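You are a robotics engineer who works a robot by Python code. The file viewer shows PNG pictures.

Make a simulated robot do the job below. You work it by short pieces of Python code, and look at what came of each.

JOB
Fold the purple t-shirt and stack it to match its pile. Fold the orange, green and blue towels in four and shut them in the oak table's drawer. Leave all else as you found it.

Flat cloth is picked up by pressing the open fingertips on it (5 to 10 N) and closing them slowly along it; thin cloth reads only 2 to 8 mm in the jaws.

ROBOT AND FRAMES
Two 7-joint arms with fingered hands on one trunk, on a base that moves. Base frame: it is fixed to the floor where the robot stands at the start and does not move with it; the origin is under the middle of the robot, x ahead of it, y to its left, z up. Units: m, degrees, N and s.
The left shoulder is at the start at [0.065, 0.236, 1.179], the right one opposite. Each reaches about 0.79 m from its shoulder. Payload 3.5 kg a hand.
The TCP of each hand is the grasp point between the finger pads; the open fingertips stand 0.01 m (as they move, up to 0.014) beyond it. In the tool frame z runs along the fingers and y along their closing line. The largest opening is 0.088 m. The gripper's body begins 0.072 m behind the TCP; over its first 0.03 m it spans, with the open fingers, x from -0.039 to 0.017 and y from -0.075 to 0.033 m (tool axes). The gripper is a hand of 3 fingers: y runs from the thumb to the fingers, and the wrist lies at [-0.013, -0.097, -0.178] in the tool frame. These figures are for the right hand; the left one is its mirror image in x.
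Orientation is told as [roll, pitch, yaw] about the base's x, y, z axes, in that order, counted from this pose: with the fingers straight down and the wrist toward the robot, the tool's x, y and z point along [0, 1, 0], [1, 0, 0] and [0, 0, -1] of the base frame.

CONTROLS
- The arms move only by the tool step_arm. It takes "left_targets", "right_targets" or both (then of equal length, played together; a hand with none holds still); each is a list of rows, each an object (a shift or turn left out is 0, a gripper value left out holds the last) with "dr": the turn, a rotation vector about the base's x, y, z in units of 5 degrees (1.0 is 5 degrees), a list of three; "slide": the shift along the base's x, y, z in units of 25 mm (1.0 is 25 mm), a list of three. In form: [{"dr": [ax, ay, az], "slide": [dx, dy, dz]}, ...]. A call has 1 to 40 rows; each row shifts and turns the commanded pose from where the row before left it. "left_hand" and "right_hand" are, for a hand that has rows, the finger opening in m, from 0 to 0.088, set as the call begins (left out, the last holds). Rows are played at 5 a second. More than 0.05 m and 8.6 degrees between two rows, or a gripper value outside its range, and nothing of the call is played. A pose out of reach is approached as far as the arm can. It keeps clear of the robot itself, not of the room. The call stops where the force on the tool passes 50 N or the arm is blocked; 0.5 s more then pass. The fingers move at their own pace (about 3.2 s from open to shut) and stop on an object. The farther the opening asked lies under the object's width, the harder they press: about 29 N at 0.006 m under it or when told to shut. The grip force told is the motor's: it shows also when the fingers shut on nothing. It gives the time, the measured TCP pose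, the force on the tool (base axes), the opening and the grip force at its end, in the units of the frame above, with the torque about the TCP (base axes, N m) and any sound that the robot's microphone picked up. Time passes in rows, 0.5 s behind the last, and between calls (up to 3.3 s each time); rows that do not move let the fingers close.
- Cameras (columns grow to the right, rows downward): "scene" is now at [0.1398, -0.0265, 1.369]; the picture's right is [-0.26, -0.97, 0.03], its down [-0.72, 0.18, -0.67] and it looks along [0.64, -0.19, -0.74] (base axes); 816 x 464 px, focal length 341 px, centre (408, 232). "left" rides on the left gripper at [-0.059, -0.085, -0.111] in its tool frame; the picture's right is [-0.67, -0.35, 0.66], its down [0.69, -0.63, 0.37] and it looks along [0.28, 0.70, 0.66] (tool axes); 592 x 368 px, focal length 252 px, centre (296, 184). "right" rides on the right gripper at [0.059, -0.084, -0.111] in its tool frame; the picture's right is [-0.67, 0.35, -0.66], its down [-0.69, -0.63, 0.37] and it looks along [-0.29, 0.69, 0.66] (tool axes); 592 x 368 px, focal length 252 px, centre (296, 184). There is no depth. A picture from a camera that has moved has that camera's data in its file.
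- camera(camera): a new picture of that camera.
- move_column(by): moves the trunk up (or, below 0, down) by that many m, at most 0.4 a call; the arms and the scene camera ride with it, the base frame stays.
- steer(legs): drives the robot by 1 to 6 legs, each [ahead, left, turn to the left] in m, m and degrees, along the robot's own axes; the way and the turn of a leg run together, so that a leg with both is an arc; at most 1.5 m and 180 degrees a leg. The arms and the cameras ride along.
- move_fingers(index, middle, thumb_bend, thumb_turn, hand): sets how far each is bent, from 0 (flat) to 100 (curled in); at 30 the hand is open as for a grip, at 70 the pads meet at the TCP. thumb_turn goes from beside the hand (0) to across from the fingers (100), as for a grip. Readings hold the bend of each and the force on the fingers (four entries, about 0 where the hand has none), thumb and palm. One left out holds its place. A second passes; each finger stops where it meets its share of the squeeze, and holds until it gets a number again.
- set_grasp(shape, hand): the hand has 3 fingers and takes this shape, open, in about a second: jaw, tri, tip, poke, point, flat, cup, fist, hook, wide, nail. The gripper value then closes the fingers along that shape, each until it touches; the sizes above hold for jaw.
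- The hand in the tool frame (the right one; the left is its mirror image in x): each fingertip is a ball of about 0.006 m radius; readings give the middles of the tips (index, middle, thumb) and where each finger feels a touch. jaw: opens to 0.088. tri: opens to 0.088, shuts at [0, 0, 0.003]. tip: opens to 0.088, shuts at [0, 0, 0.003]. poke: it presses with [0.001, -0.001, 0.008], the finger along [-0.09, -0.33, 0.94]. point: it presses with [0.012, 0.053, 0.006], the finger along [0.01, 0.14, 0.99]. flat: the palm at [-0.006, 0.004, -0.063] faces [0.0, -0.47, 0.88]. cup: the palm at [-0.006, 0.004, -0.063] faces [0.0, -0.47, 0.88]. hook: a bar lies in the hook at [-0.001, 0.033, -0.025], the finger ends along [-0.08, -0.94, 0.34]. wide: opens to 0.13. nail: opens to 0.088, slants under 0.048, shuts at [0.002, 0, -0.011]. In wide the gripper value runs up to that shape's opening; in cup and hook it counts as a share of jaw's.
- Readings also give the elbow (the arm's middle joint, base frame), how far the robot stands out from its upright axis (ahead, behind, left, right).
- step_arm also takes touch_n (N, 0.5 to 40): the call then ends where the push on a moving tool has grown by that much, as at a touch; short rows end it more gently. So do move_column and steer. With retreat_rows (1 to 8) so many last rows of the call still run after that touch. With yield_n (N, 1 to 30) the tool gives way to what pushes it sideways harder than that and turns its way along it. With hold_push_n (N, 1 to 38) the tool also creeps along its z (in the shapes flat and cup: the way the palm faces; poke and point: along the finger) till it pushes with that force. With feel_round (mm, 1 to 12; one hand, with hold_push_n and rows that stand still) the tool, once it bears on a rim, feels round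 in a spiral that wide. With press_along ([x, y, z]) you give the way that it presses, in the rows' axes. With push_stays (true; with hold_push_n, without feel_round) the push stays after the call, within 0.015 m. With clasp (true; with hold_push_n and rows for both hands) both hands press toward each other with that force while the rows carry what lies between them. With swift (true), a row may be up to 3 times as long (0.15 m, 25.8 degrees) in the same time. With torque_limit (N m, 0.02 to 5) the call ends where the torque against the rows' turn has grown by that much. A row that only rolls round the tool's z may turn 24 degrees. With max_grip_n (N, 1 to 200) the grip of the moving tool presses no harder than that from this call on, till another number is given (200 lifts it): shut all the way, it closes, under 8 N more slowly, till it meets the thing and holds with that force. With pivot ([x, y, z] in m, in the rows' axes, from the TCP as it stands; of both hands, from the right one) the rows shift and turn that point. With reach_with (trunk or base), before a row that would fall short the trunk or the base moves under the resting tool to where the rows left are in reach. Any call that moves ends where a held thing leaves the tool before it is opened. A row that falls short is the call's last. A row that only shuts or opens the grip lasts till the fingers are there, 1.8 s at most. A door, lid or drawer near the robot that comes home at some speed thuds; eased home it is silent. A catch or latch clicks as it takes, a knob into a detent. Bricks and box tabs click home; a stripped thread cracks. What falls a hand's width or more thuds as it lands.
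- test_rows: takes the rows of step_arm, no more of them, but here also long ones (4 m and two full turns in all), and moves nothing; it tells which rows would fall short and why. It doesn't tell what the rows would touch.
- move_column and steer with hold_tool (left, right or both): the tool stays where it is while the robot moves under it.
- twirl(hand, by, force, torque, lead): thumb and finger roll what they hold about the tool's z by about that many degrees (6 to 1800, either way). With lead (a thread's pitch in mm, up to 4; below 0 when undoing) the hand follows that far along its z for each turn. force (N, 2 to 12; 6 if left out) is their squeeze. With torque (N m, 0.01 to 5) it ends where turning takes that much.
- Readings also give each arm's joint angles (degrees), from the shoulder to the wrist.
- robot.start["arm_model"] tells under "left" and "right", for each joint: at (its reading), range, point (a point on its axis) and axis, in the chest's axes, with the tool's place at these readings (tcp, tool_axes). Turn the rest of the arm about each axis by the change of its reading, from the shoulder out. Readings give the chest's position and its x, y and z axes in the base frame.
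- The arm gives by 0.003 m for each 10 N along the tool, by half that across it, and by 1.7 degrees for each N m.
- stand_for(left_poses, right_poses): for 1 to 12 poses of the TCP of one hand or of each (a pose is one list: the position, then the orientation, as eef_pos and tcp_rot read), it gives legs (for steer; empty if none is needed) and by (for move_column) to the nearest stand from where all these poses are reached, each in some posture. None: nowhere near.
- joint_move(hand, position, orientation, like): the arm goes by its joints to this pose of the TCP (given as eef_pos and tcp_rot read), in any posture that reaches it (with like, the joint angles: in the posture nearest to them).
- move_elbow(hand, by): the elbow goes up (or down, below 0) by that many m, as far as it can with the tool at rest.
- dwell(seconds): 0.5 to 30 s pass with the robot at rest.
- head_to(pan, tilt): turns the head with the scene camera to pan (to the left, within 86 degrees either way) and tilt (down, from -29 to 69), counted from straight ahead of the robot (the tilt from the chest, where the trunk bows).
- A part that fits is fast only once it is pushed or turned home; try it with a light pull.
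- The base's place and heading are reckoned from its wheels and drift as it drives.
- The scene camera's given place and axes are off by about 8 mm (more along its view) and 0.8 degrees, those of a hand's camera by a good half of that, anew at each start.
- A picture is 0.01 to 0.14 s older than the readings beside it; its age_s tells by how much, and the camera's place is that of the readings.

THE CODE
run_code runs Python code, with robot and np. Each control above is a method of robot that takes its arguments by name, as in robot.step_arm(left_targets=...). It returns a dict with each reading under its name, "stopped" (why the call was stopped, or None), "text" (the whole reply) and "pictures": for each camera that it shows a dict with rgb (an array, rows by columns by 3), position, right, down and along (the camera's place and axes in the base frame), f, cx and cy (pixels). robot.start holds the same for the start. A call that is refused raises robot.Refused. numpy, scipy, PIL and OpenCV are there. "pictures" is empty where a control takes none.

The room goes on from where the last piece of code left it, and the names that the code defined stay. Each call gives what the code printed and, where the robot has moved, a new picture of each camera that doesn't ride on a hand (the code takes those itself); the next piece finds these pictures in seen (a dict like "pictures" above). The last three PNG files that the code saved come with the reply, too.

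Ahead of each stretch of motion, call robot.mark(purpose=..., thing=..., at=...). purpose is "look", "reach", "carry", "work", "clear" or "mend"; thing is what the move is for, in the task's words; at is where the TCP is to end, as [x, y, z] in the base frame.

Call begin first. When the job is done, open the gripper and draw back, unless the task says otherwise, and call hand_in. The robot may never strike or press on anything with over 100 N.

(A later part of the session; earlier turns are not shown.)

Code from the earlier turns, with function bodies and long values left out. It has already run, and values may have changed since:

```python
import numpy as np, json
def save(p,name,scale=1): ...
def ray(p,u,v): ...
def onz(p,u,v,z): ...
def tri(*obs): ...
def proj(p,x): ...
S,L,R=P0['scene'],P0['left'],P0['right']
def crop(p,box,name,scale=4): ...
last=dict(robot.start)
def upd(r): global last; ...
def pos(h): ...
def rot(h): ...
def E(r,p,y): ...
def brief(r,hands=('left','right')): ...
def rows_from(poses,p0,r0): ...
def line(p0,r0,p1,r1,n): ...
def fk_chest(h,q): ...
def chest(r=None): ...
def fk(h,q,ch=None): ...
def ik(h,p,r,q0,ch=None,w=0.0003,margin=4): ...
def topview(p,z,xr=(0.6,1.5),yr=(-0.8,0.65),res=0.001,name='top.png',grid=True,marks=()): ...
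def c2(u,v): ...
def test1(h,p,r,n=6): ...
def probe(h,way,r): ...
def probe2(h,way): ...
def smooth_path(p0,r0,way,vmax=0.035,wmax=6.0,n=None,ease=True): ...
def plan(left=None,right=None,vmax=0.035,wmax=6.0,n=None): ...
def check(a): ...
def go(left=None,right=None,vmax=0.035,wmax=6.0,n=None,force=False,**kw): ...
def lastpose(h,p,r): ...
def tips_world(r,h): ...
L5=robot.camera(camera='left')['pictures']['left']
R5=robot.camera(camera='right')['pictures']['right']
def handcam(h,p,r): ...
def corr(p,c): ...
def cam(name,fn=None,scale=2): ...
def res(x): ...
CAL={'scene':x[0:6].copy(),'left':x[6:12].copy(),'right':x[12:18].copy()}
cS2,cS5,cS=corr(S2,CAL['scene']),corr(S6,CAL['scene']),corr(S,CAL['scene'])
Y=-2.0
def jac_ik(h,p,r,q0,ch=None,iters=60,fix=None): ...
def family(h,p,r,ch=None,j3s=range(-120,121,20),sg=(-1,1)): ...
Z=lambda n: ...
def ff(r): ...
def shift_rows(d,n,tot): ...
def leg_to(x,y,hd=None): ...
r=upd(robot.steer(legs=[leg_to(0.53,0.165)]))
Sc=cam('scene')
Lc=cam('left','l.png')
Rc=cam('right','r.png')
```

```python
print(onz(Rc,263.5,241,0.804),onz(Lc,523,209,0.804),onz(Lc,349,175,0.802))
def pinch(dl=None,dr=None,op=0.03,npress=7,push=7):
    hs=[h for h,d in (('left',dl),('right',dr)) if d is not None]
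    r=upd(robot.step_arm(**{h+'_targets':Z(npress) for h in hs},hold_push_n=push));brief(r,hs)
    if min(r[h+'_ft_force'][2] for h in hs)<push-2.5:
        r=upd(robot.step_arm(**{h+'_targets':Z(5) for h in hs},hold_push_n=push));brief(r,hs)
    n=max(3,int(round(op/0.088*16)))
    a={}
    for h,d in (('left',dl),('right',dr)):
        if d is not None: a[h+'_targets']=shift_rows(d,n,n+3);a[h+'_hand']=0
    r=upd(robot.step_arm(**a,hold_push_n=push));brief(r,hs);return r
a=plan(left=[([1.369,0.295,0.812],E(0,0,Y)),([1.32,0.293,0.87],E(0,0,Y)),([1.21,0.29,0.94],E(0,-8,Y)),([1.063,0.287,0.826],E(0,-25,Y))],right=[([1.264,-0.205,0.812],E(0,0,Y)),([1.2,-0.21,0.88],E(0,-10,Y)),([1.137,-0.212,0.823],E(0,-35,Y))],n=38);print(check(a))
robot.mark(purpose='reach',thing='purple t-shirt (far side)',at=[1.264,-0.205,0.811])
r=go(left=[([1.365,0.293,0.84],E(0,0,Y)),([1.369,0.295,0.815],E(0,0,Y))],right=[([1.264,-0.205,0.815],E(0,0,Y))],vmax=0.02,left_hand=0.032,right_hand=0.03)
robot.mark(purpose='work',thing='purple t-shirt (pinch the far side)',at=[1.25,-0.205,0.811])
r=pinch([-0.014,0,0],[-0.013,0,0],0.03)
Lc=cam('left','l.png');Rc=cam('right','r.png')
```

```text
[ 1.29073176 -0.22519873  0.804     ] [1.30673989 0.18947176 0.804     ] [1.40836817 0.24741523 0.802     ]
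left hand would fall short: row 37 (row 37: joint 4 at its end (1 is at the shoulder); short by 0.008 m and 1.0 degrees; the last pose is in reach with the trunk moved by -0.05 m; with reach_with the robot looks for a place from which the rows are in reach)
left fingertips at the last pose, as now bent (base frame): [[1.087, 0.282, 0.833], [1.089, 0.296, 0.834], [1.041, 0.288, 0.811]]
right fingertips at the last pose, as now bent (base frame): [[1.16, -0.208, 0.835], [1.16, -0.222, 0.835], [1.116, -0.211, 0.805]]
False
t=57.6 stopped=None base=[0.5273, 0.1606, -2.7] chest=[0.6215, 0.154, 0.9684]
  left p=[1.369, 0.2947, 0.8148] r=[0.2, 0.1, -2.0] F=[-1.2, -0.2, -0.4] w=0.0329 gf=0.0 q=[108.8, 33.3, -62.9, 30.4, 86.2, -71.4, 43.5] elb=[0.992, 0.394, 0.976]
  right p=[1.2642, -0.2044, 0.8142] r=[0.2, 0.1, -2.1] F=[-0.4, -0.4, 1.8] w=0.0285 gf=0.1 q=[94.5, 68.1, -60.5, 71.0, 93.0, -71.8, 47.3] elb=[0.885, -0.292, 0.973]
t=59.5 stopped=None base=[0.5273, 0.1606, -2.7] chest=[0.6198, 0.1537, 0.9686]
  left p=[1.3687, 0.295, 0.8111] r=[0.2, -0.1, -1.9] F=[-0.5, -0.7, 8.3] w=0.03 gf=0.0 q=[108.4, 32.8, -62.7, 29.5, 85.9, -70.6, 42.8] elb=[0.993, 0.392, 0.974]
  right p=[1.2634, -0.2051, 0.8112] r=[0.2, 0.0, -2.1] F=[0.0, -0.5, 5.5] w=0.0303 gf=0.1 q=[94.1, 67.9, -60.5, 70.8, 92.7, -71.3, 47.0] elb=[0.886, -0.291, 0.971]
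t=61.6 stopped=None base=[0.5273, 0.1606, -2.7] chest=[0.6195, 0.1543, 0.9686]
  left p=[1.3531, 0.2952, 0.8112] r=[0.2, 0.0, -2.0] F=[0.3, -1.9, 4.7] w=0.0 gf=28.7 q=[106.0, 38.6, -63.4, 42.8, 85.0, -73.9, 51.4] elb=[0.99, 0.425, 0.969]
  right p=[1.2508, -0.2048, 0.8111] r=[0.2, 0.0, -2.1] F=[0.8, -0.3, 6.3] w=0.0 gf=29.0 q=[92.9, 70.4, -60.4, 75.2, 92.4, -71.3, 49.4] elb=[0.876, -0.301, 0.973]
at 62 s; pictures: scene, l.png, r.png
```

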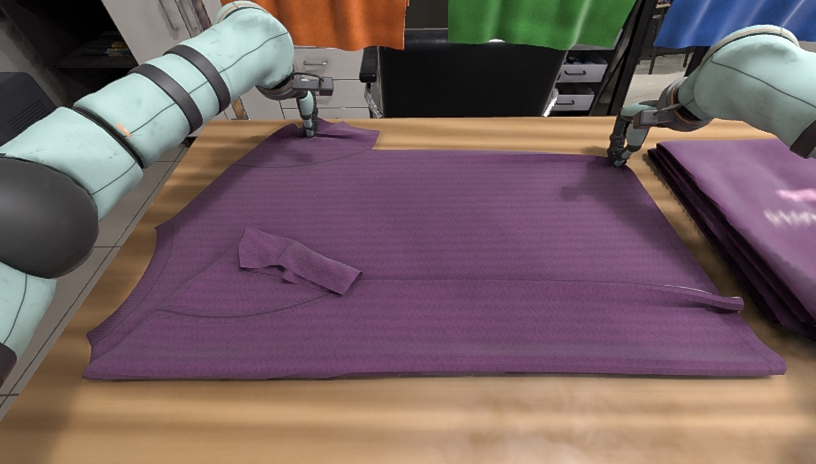

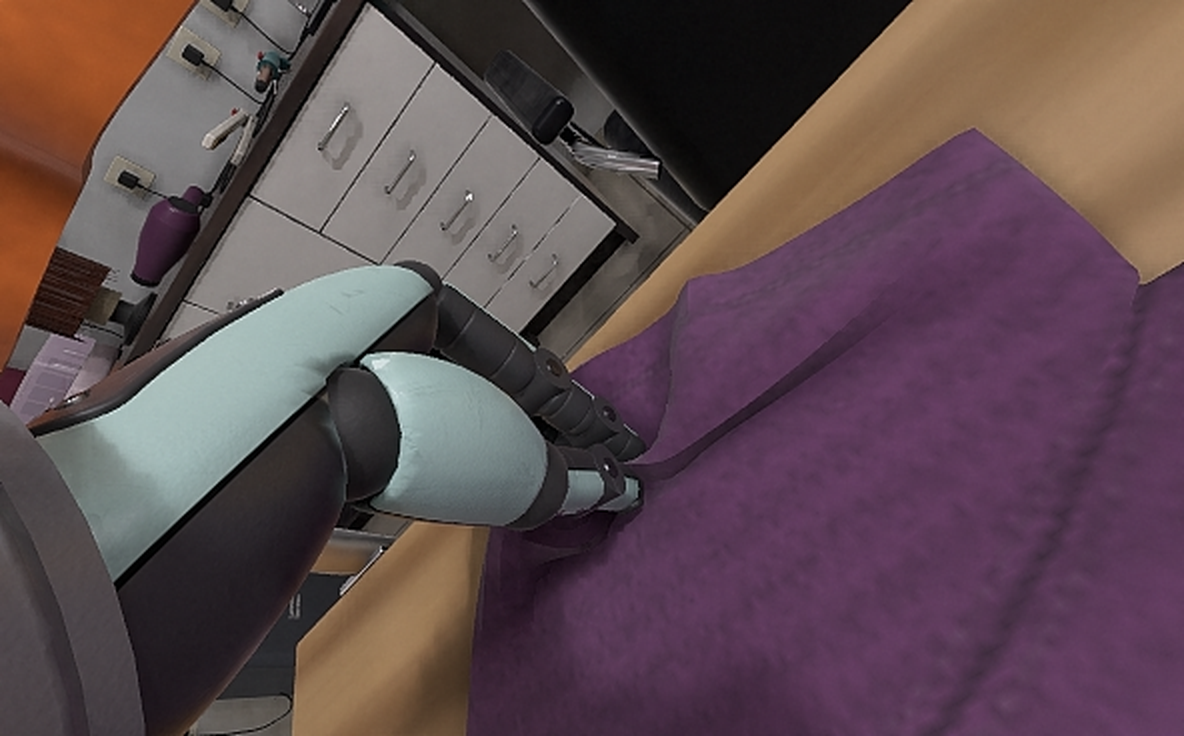

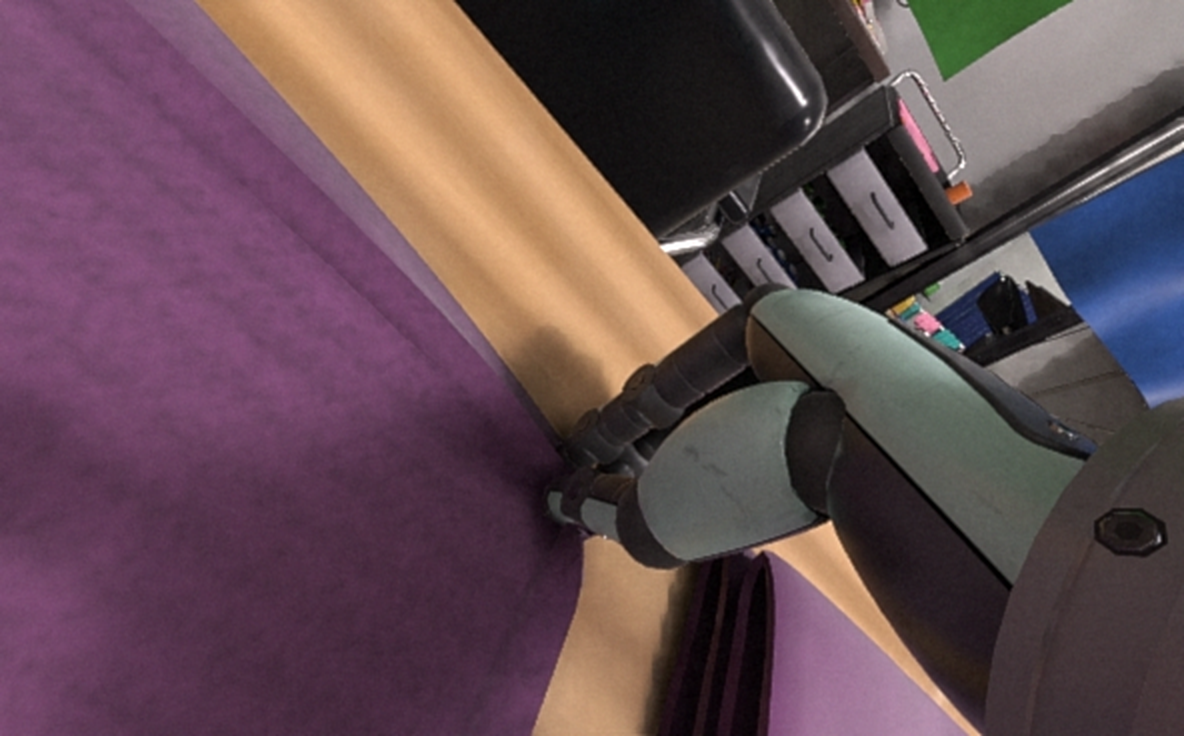

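```python
robot.mark(purpose='work',thing='purple t-shirt (fold the far side in)',at=[1.137,-0.203,0.823])
r=go(left=[([1.322,0.296,0.862],E(0,0,Y)),([1.215,0.301,0.94],E(0,-6,Y)),([1.13,0.305,0.895],E(0,-14,Y)),([1.09,0.307,0.845],E(0,-20,Y))],
     right=[([1.236,-0.206,0.838],E(0,0,Y)),([1.195,-0.208,0.88],E(0,-12,Y)),([1.168,-0.208,0.862],E(0,-24,Y)),([1.155,-0.207,0.836],E(0,-33,Y))],vmax=0.018)
Sc=cam('scene');topview(Sc,0.808,xr=(0.8,1.45),yr=(-0.4,0.6))
Lc=cam('left','l.png');Rc=cam('right','r.png')
```

```text
t=68.6 stopped=None base=[0.5273, 0.1606, -2.7] chest=[0.6205, 0.1542, 0.9674]
  left p=[1.0923, 0.3066, 0.842] r=[-0.2, -19.8, -1.9] F=[-1.3, 1.5, 0.4] w=0.0 gf=29.1 q=[96.2, 78.8, -66.5, 140.2, 68.1, -100.2, 121.6] elb=[0.892, 0.609, 0.997]
  right p=[1.1556, -0.2072, 0.8326] r=[-0.2, -33.0, -1.8] F=[0.5, 1.6, 2.0] w=0.0 gf=28.8 q=[65.0, 98.1, -50.6, 121.7, 29.4, -48.2, 100.7] elb=[0.743, -0.373, 0.998]
at 69 s; pictures: scene, top.png, l.png, r.png
```

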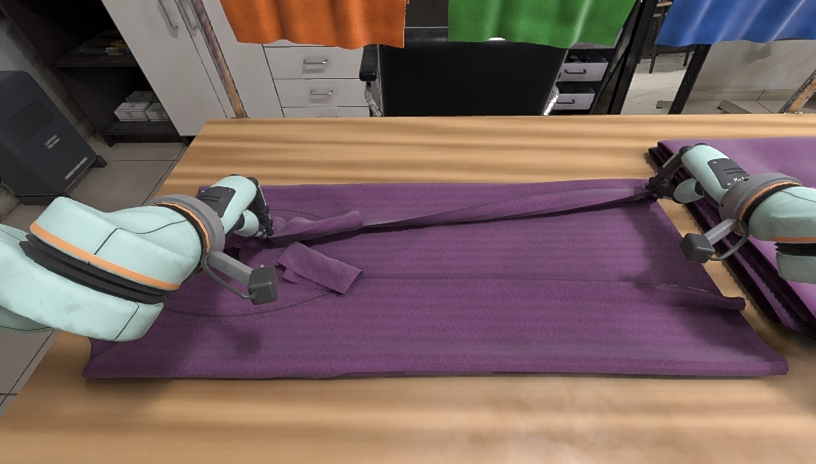

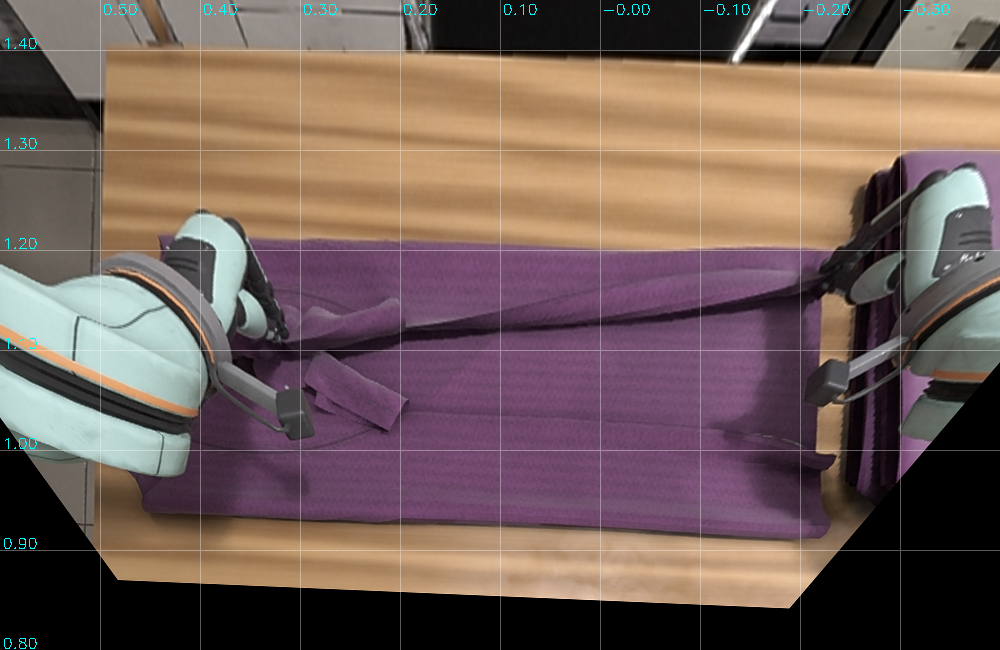

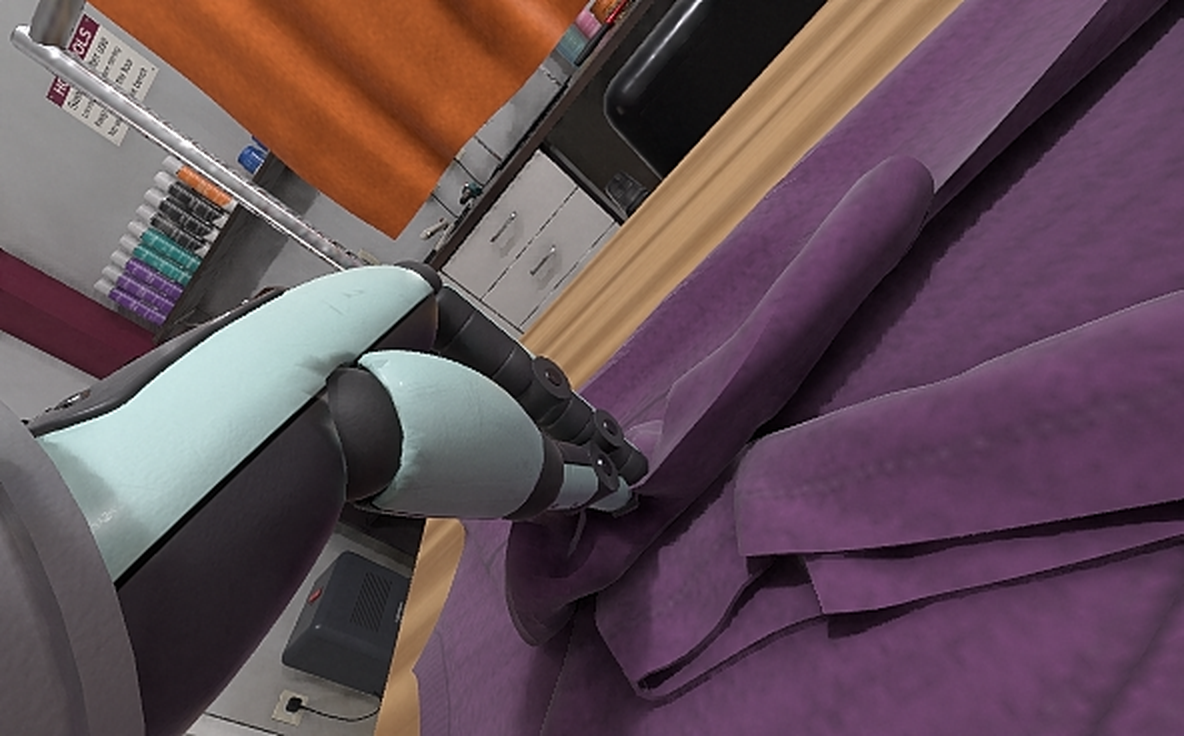

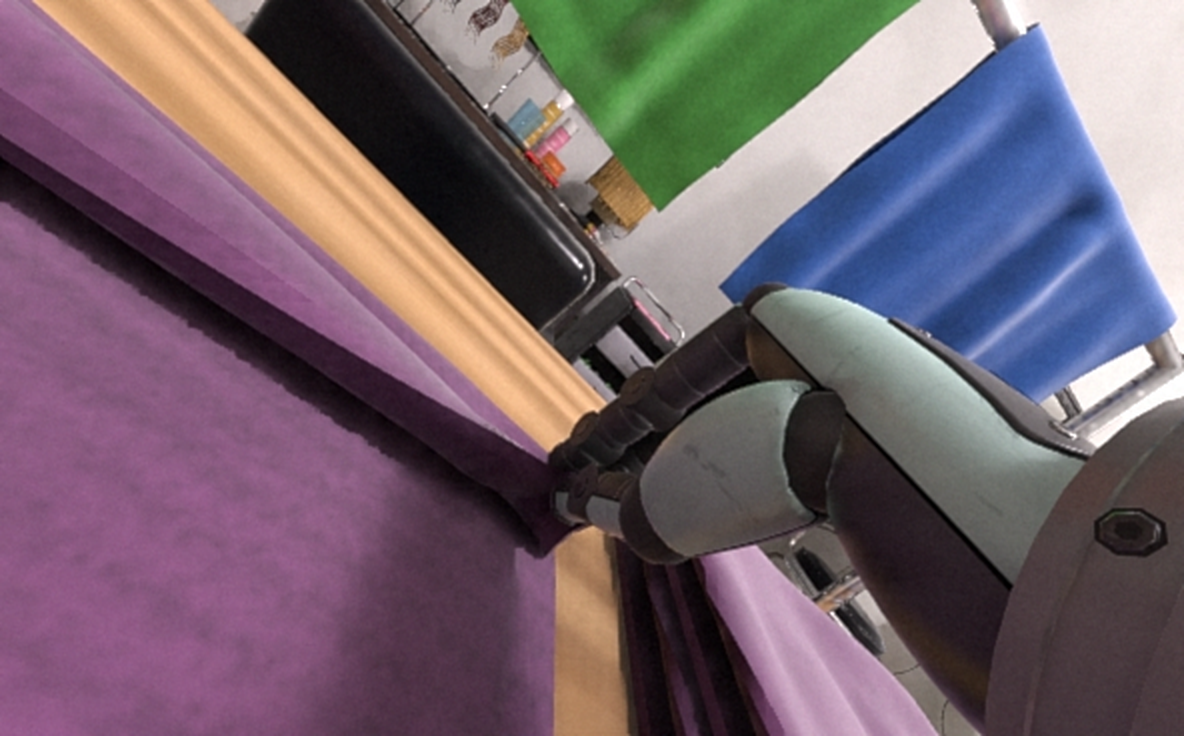

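```python
r=go(left=[([1.076,0.307,0.831],E(0,-20,Y))],right=[([1.135,-0.207,0.824],E(0,-35,Y))],n=3)
robot.mark(purpose='clear',thing='purple t-shirt',at=[1.06,-0.19,0.87])
r=upd(robot.step_arm(left_targets=shift_rows([-0.002,0,0.003],3,4),right_targets=shift_rows([-0.006,0,0.007],3,4),left_hand=0.022,right_hand=0.022));brief(r)
r=go(left=[([1.035,0.305,0.831],E(0,-5,Y)),([0.995,0.305,0.838],E(0,8,Y)),([0.99,0.32,0.88],E(0,10,Y))],
     right=[([1.10,-0.205,0.826],E(0,-25,Y)),([1.075,-0.2,0.835],E(0,-12,Y)),([1.06,-0.19,0.885],E(0,0,Y))],vmax=0.018)
Sc=cam('scene');topview(Sc,0.812,xr=(0.8,1.45),yr=(-0.4,0.6))
Lc=cam('left','l.png');Rc=cam('right','r.png')
```

```text
t=69.7 stopped=None base=[0.5273, 0.1606, -2.7] chest=[0.6202, 0.1542, 0.9675]
  left p=[1.0764, 0.3073, 0.8315] r=[-0.2, -19.9, -1.9] F=[0.0, 0.7, 1.6] w=0.0 gf=29.1 q=[94.6, 79.0, -67.3, 143.6, 66.9, -102.8, 125.2] elb=[0.89, 0.611, 0.992]
  right p=[1.1354, -0.2074, 0.8244] r=[-0.2, -34.8, -1.9] F=[1.7, 2.9, 2.5] w=0.0 gf=28.5 q=[59.6, 100.9, -49.3, 126.1, 20.9, -49.3, 109.6] elb=[0.73, -0.376, 1.005]
t=70.9 stopped=None base=[0.5273, 0.1606, -2.7] chest=[0.6203, 0.1542, 0.9675]
  left p=[1.074, 0.3071, 0.8344] r=[-0.2, -20.3, -1.9] F=[-0.4, -0.3, 0.4] w=0.0226 gf=0.1 q=[94.9, 79.1, -67.1, 144.3, 67.3, -103.6, 125.8] elb=[0.89, 0.611, 0.994]
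  right p=[1.1295, -0.2075, 0.8306] r=[-0.2, -34.7, -1.9] F=[0.4, 1.3, 0.1] w=0.0229 gf=0.0 q=[59.6, 102.7, -48.9, 127.4, 21.8, -49.3, 110.0] elb=[0.724, -0.375, 1.013]
t=73.3 stopped=None base=[0.5273, 0.1606, -2.7] chest=[0.6201, 0.1543, 0.9675]
  left p=[0.9899, 0.3199, 0.8798] r=[-0.1, 9.9, -2.0] F=[-3.5, -1.3, -1.3] w=0.0222 gf=0.0 q=[112.2, 86.0, -62.8, 139.6, 121.0, -106.1, 115.8] elb=[0.865, 0.617, 1.054]
  right p=[1.0597, -0.1904, 0.8862] r=[0.0, -0.3, -2.1] F=[-1.5, -0.4, -1.0] w=0.0226 gf=0.1 q=[79.6, 104.4, -41.9, 123.1, 104.4, -78.9, 71.2] elb=[0.726, -0.368, 1.041]
at 73 s; pictures: scene, top.png, l.png, r.png
```

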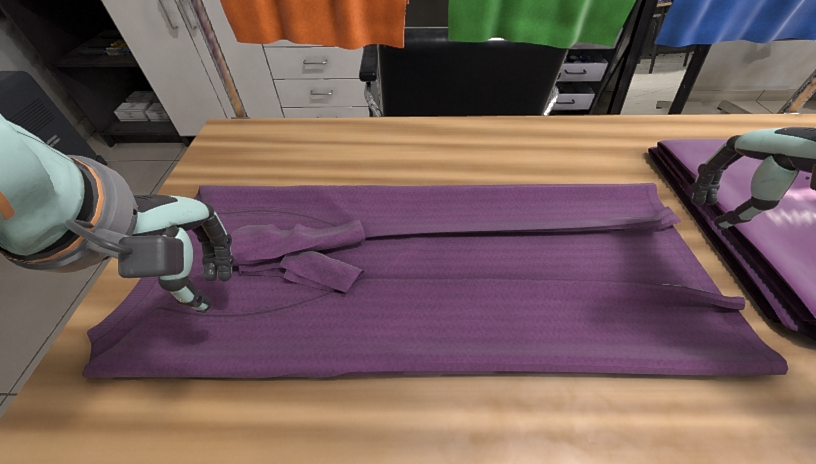

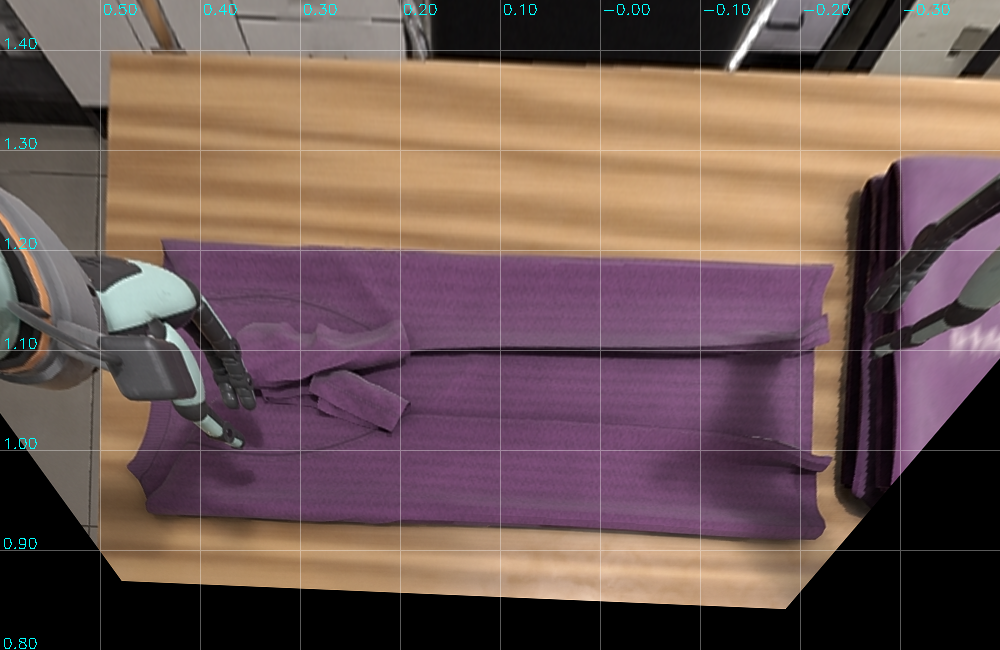

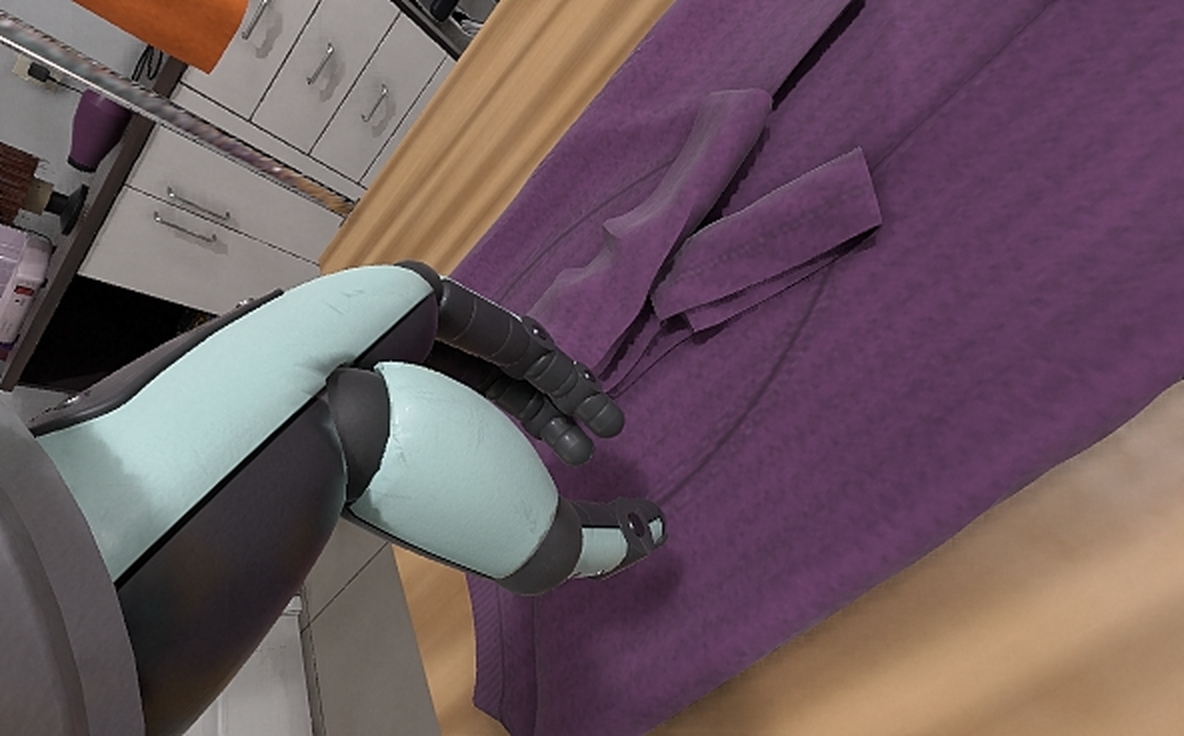

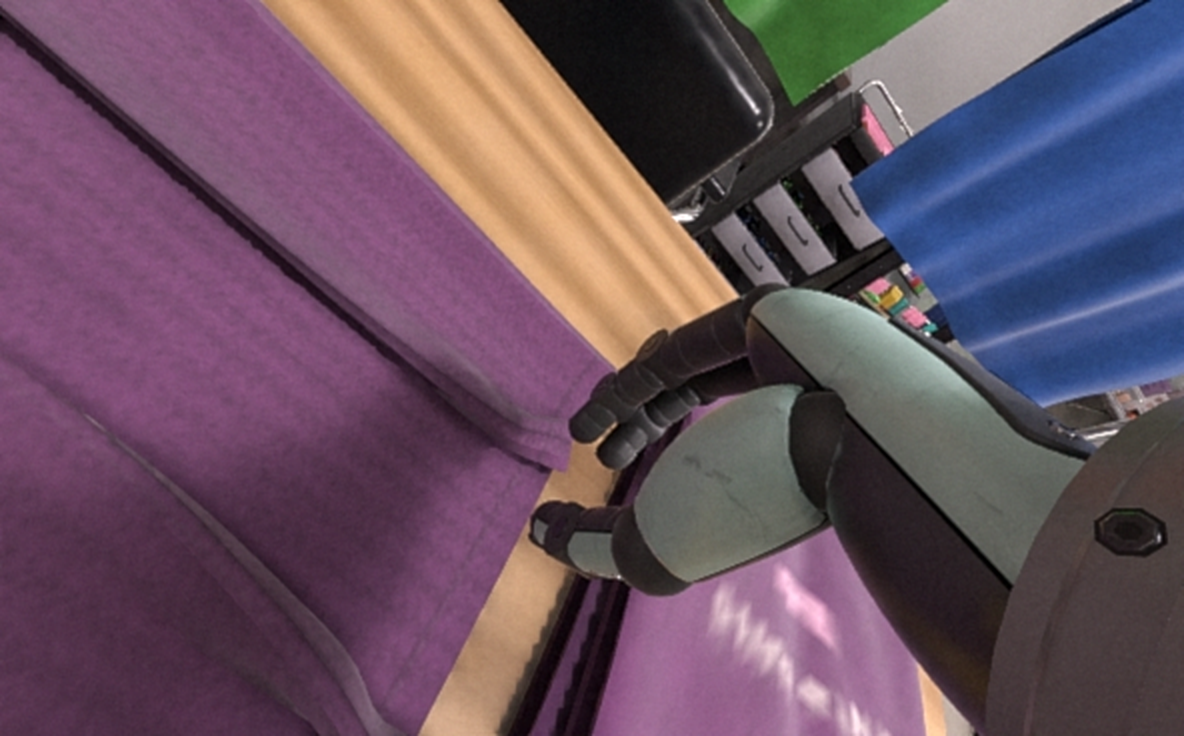

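```python
robot.mark(purpose='reach',thing='purple t-shirt (shoulders)',at=[0.94,0.47,0.88])
r=upd(robot.steer(legs=[leg_to(0.478,0.31)]));brief(r)
Sc=cam('scene');topview(Sc,0.808,xr=(0.85,1.3),yr=(-0.3,0.55),res=0.0006)
```

```text
t=75.3 stopped=None base=[0.4864, 0.3069, -2.8] chest=[0.5727, 0.3018, 0.9674]
  left p=[0.9422, 0.468, 0.8796] r=[-0.1, 10.0, -1.9] F=[-0.8, 0.3, -0.3] w=0.0222 gf=0.0 q=[112.2, 86.0, -62.8, 139.6, 121.1, -106.2, 115.8] elb=[0.816, 0.765, 1.054]
  right p=[1.0124, -0.0418, 0.8851] r=[0.0, -0.2, -2.1] F=[0.6, 0.8, 0.9] w=0.0226 gf=0.1 q=[79.5, 104.4, -41.9, 123.2, 104.2, -78.9, 71.5] elb=[0.679, -0.221, 1.041]
at 75 s; pictures: scene, top.png
```

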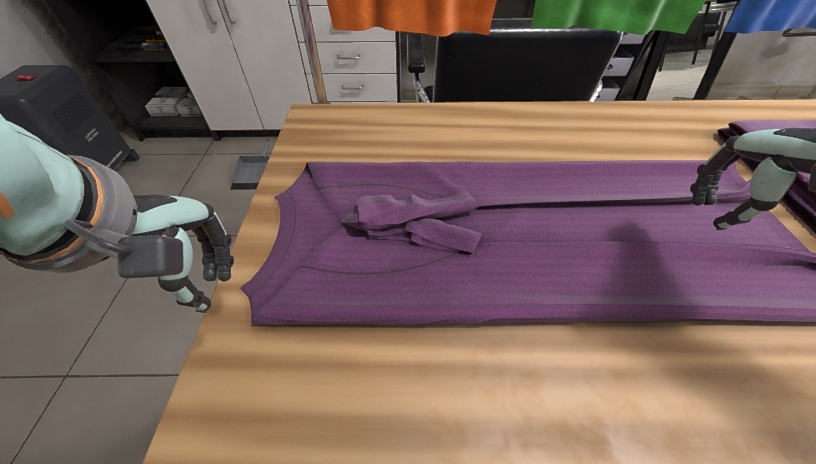

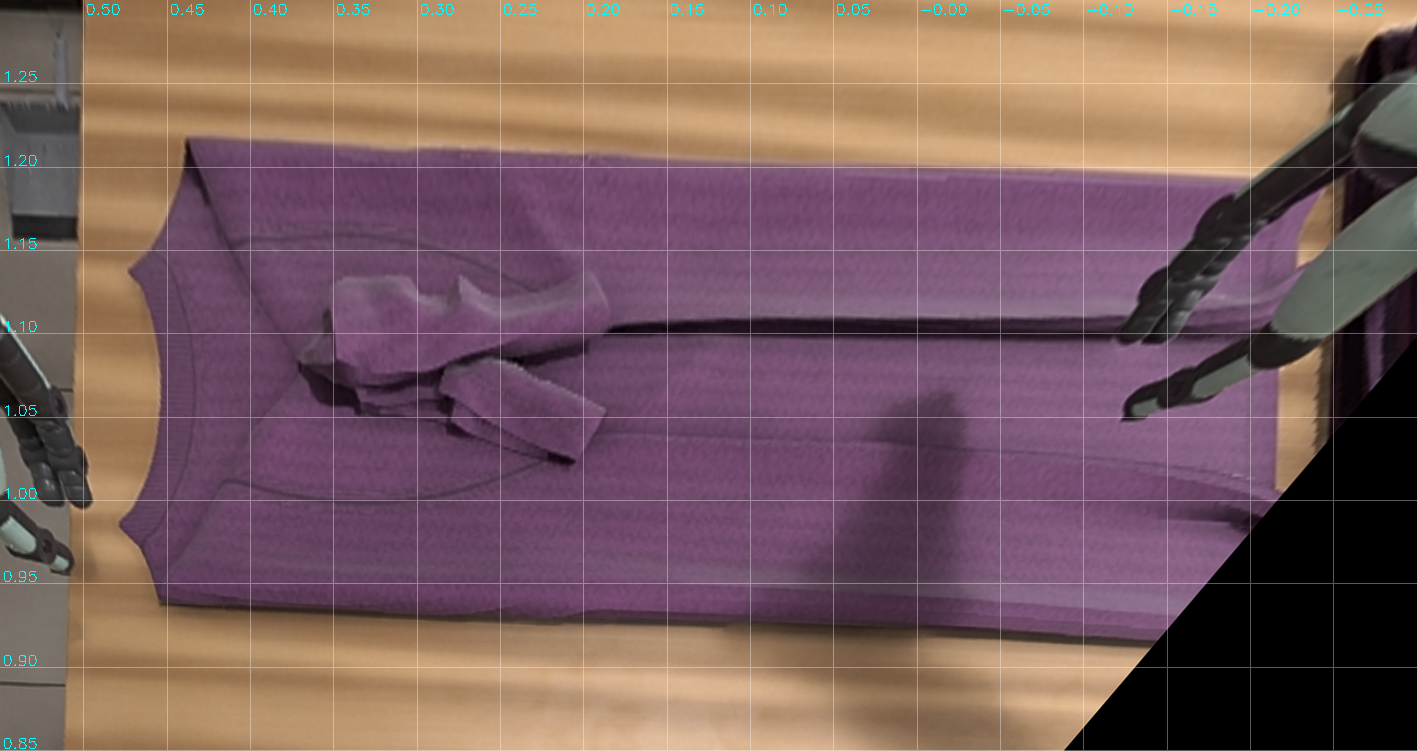

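```python
RL,RR=E(0,0,-62),E(0,0,54)
PL,PR=np.array([0.968,0.444,0.815]),np.array([1.177,0.426,0.815])
wl=[(PL+[0,0,0.03],RL),(PL,RL)];wr=[([1.12,0.25,0.885],E(0,0,35)),(PR+[0,-0.01,0.035],RR),(PR,RR)]
a=plan(left=wl+[(PL+[0,-0.16,0.19],E(5,0,0)*RL)],right=wr+[(PR+[0,-0.16,0.19],E(5,0,0)*RR)],n=38);print(check(a))
robot.mark(purpose='reach',thing='purple t-shirt (shoulders)',at=PR.tolist())
r=go(left=wl,right=wr,left_hand=0.03,right_hand=0.03)
Lc=cam('left','l.png');Rc=cam('right','r.png')
```

```text
True
t=80.4 stopped=None base=[0.4864, 0.3068, -2.8] chest=[0.5736, 0.3037, 0.9674]
  left p=[0.9677, 0.4443, 0.8149] r=[-0.2, -0.2, -61.8] F=[0.0, -1.3, 0.8] w=0.0289 gf=0.1 q=[79.6, 86.8, -47.1, 132.4, 108.9, -64.3, 26.3] elb=[0.799, 0.792, 0.984]
  right p=[1.1769, 0.4261, 0.8154] r=[0.0, 0.1, 53.9] F=[0.4, 0.8, 0.7] w=0.0303 gf=0.1 q=[110.3, 8.9, -49.7, 38.9, 92.6, -75.8, 13.4] elb=[0.912, 0.152, 0.954]
at 80 s; pictures: scene, l.png, r.png
```

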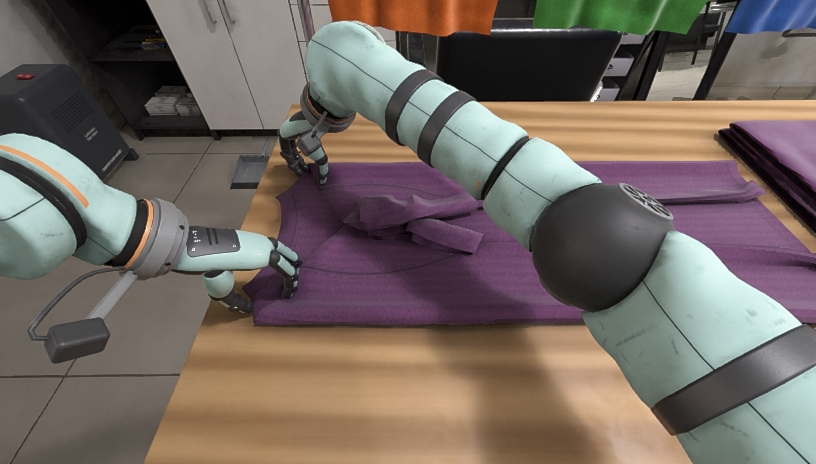

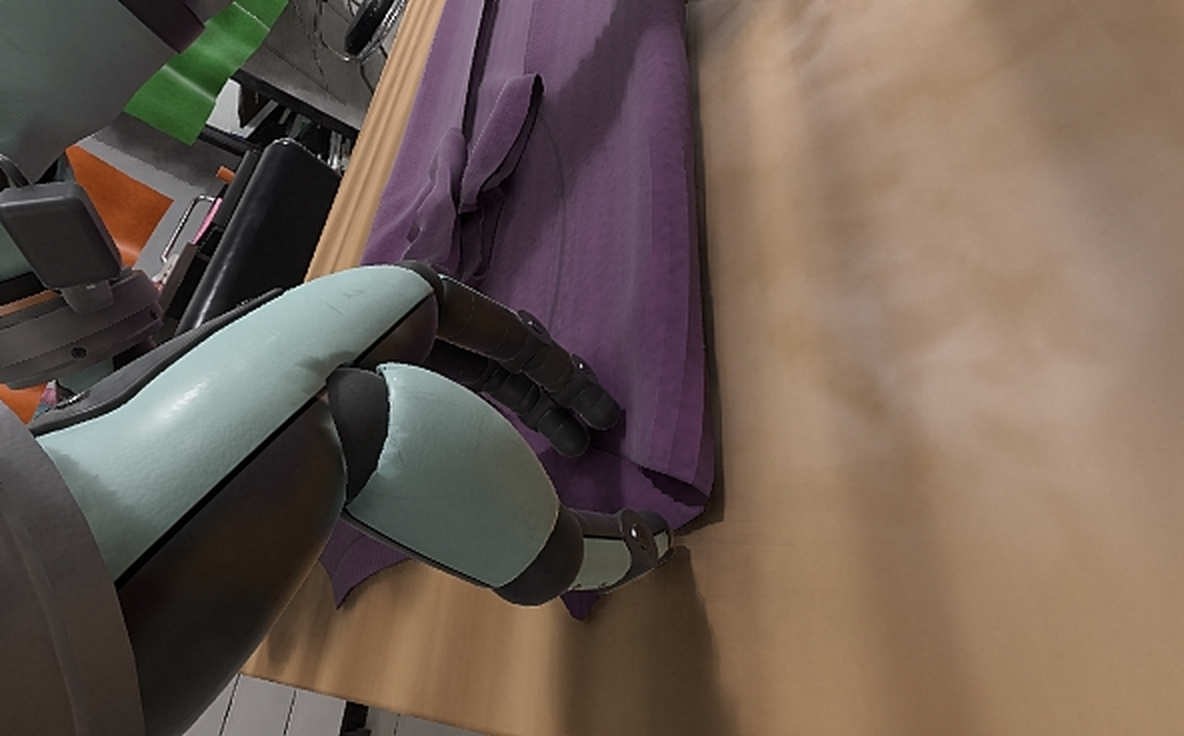

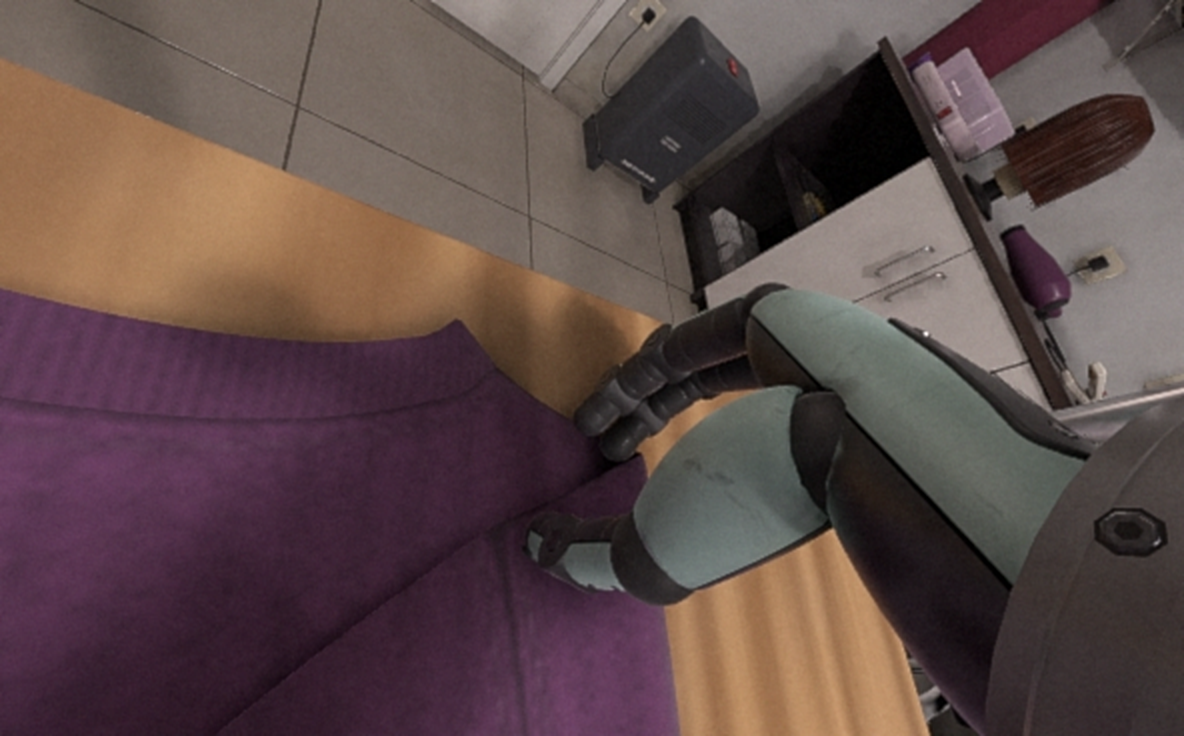

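```python
robot.mark(purpose='work',thing='purple t-shirt (fold in half)',at=[1.15,-0.17,0.825])
r=pinch([0.005,-0.010,0],[-0.006,-0.009,0],0.03)
pl,pr=pos('left'),pos('right');print(pl,pr)
r=go(left=[(pl+[-0.002,-0.03,0.045],RL),(pl+[-0.007,-0.165,0.19],E(8,0,0)*RL)],right=[(pr+[0,-0.03,0.045],RR),(pr+[-0.004,-0.165,0.19],E(8,0,0)*RR)],vmax=0.02)
Lc=cam('left','l.png');Rc=cam('right','r.png')
```

```text
t=82.3 stopped=None base=[0.4864, 0.3068, -2.8] chest=[0.5722, 0.3037, 0.9676]
  left p=[0.9682, 0.4444, 0.8122] r=[0.1, -0.4, -62.1] F=[-1.9, 0.2, 7.4] w=0.0285 gf=0.0 q=[78.9, 86.5, -47.2, 132.1, 108.3, -63.8, 25.4] elb=[0.799, 0.792, 0.982]
  right p=[1.1757, 0.4269, 0.8123] r=[0.0, 0.3, 53.9] F=[0.9, 0.4, 7.1] w=0.0303 gf=0.0 q=[110.1, 8.4, -49.6, 38.2, 92.5, -75.5, 13.0] elb=[0.911, 0.154, 0.953]
t=84.4 stopped=None base=[0.4864, 0.3068, -2.8] chest=[0.5719, 0.3033, 0.9675]
  left p=[0.972, 0.4338, 0.8115] r=[0.0, -0.2, -62.2] F=[-1.1, 0.3, 5.6] w=0.0 gf=29.4 q=[80.5, 83.7, -48.2, 131.1, 107.2, -65.6, 27.7] elb=[0.811, 0.784, 0.976]
  right p=[1.1688, 0.4175, 0.8127] r=[0.0, 0.1, 53.9] F=[-1.5, -0.7, 8.0] w=0.0 gf=28.8 q=[107.8, 11.8, -50.2, 45.8, 91.9, -76.9, 17.0] elb=[0.916, 0.134, 0.945]
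[0.972  0.4338 0.8115] [1.1688 0.4175 0.8127]
t=88.8 stopped=None base=[0.4864, 0.3068, -2.8] chest=[0.5738, 0.3022, 0.9673]
  left p=[0.9665, 0.2695, 0.9996] r=[3.6, 7.2, -61.6] F=[0.1, 0.0, 0.2] w=0.0 gf=3.1 q=[129.3, 51.2, -60.7, 104.2, 130.6, -98.0, 57.2] elb=[0.908, 0.607, 1.099]
  right p=[1.1658, 0.2514, 1.0] r=[4.6, -6.7, 54.1] F=[-0.8, 1.2, -0.9] w=0.0 gf=28.8 q=[112.0, 37.9, -36.2, 61.3, 116.4, -99.7, 22.2] elb=[0.915, 0.006, 1.01]
at 89 s; pictures: scene, l.png, r.png
```

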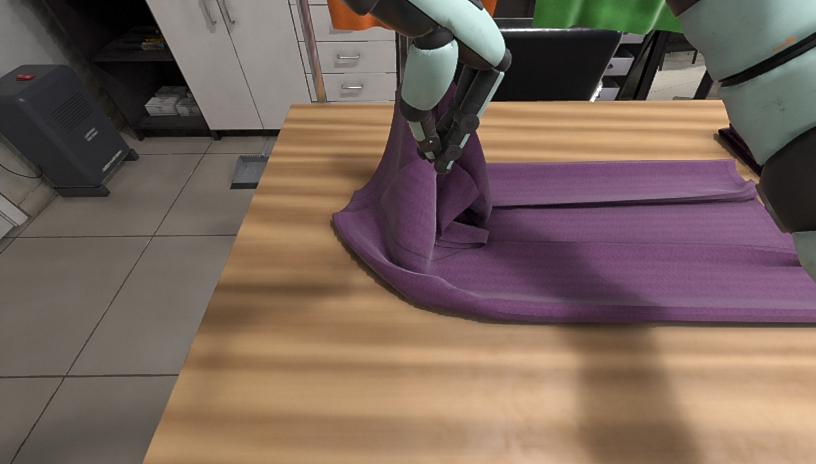

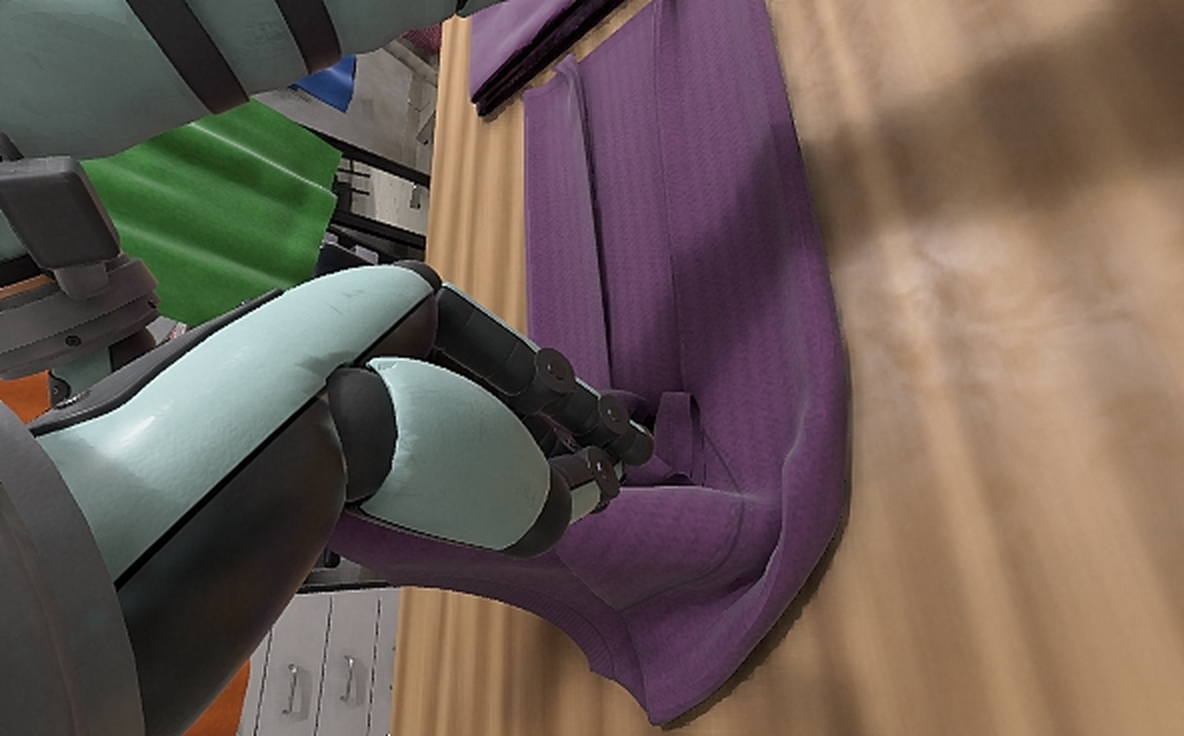

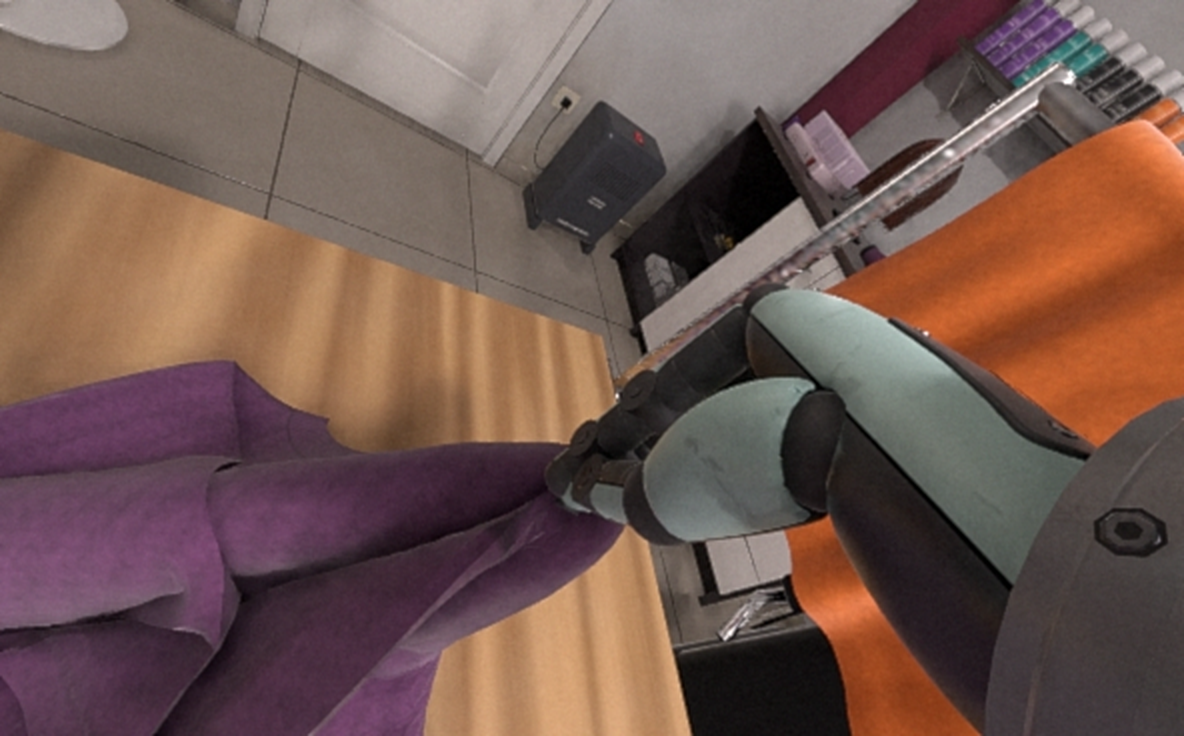

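```python
print(last['text'])
Sc=cam('scene');crop(Sc,(310,0,540,330),'c1.png',4)
```

```text
time_s: 88.8
left_eef_pos: [0.9665, 0.2695, 0.9996]
left_tcp_rot: [3.6, 7.2, -61.6]
left_ft_force: [0.1, 0.0, 0.2]
left_wrist_torque: [0.12, -0.02, 0.05]
left_grip_width: 0.0
left_finger_force: 3.1
left_shape: jaw
left_bend: [69.0, 72.0, 75.0, 100.0]
left_finger forces: [0.0, 0.0, 0.0, 0.0, 0.0, 0.0]
left_fingertips: [[-0.0092, 0.0024, 0.0041], [0.0095, -0.0009, 0.0018], [0.0007, 0.0013, -0.0021]]
left_joint angles: [129.3, 51.2, -60.7, 104.2, 130.6, -98.0, 57.2]
left_elbow: [0.908, 0.607, 1.099]
right_eef_pos: [1.1658, 0.2514, 1.0]
right_tcp_rot: [4.6, -6.7, 54.1]
right_ft_force: [-0.8, 1.2, -0.9]
right_wrist_torque: [-0.1, -0.09, -0.22]
right_grip_width: 0.0
right_finger_force: 28.8
right_shape: jaw
right_bend: [73.0, 70.0, 70.0, 100.0]
right_finger forces: [0.1, 0.1, 0.1, 0.0, 0.1, 0.0]
right_fingertips: [[0.0055, -0.0048, 0.0012], [-0.0102, 0.003, 0.0051], [-0.0021, -0.0027, 0.002]]
right_joint angles: [112.0, 37.9, -36.2, 61.3, 116.4, -99.7, 22.2]
right_elbow: [0.915, 0.006, 1.01]
left joints allow a turn about the tool's z of: [60.0, -110.0]
right joints allow a turn about the tool's z of: [120.0, -30.0]
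trunk travel left (down, up): [-0.066, 0.388]
robot x, y, heading: [0.4864, 0.3068, -2.8]
stands out: [0.72, 0.25, 0.38, 0.36]
chest position: [0.5738, 0.3022, 0.9673]
chest axes: [[0.92, -0.0422, -0.3897], [0.0459, 0.9989, 0.0001], [0.3893, -0.018, 0.9209]]
head pan, tilt: [-0.1, 26.0]
at 89 s; pictures: c1.png
```

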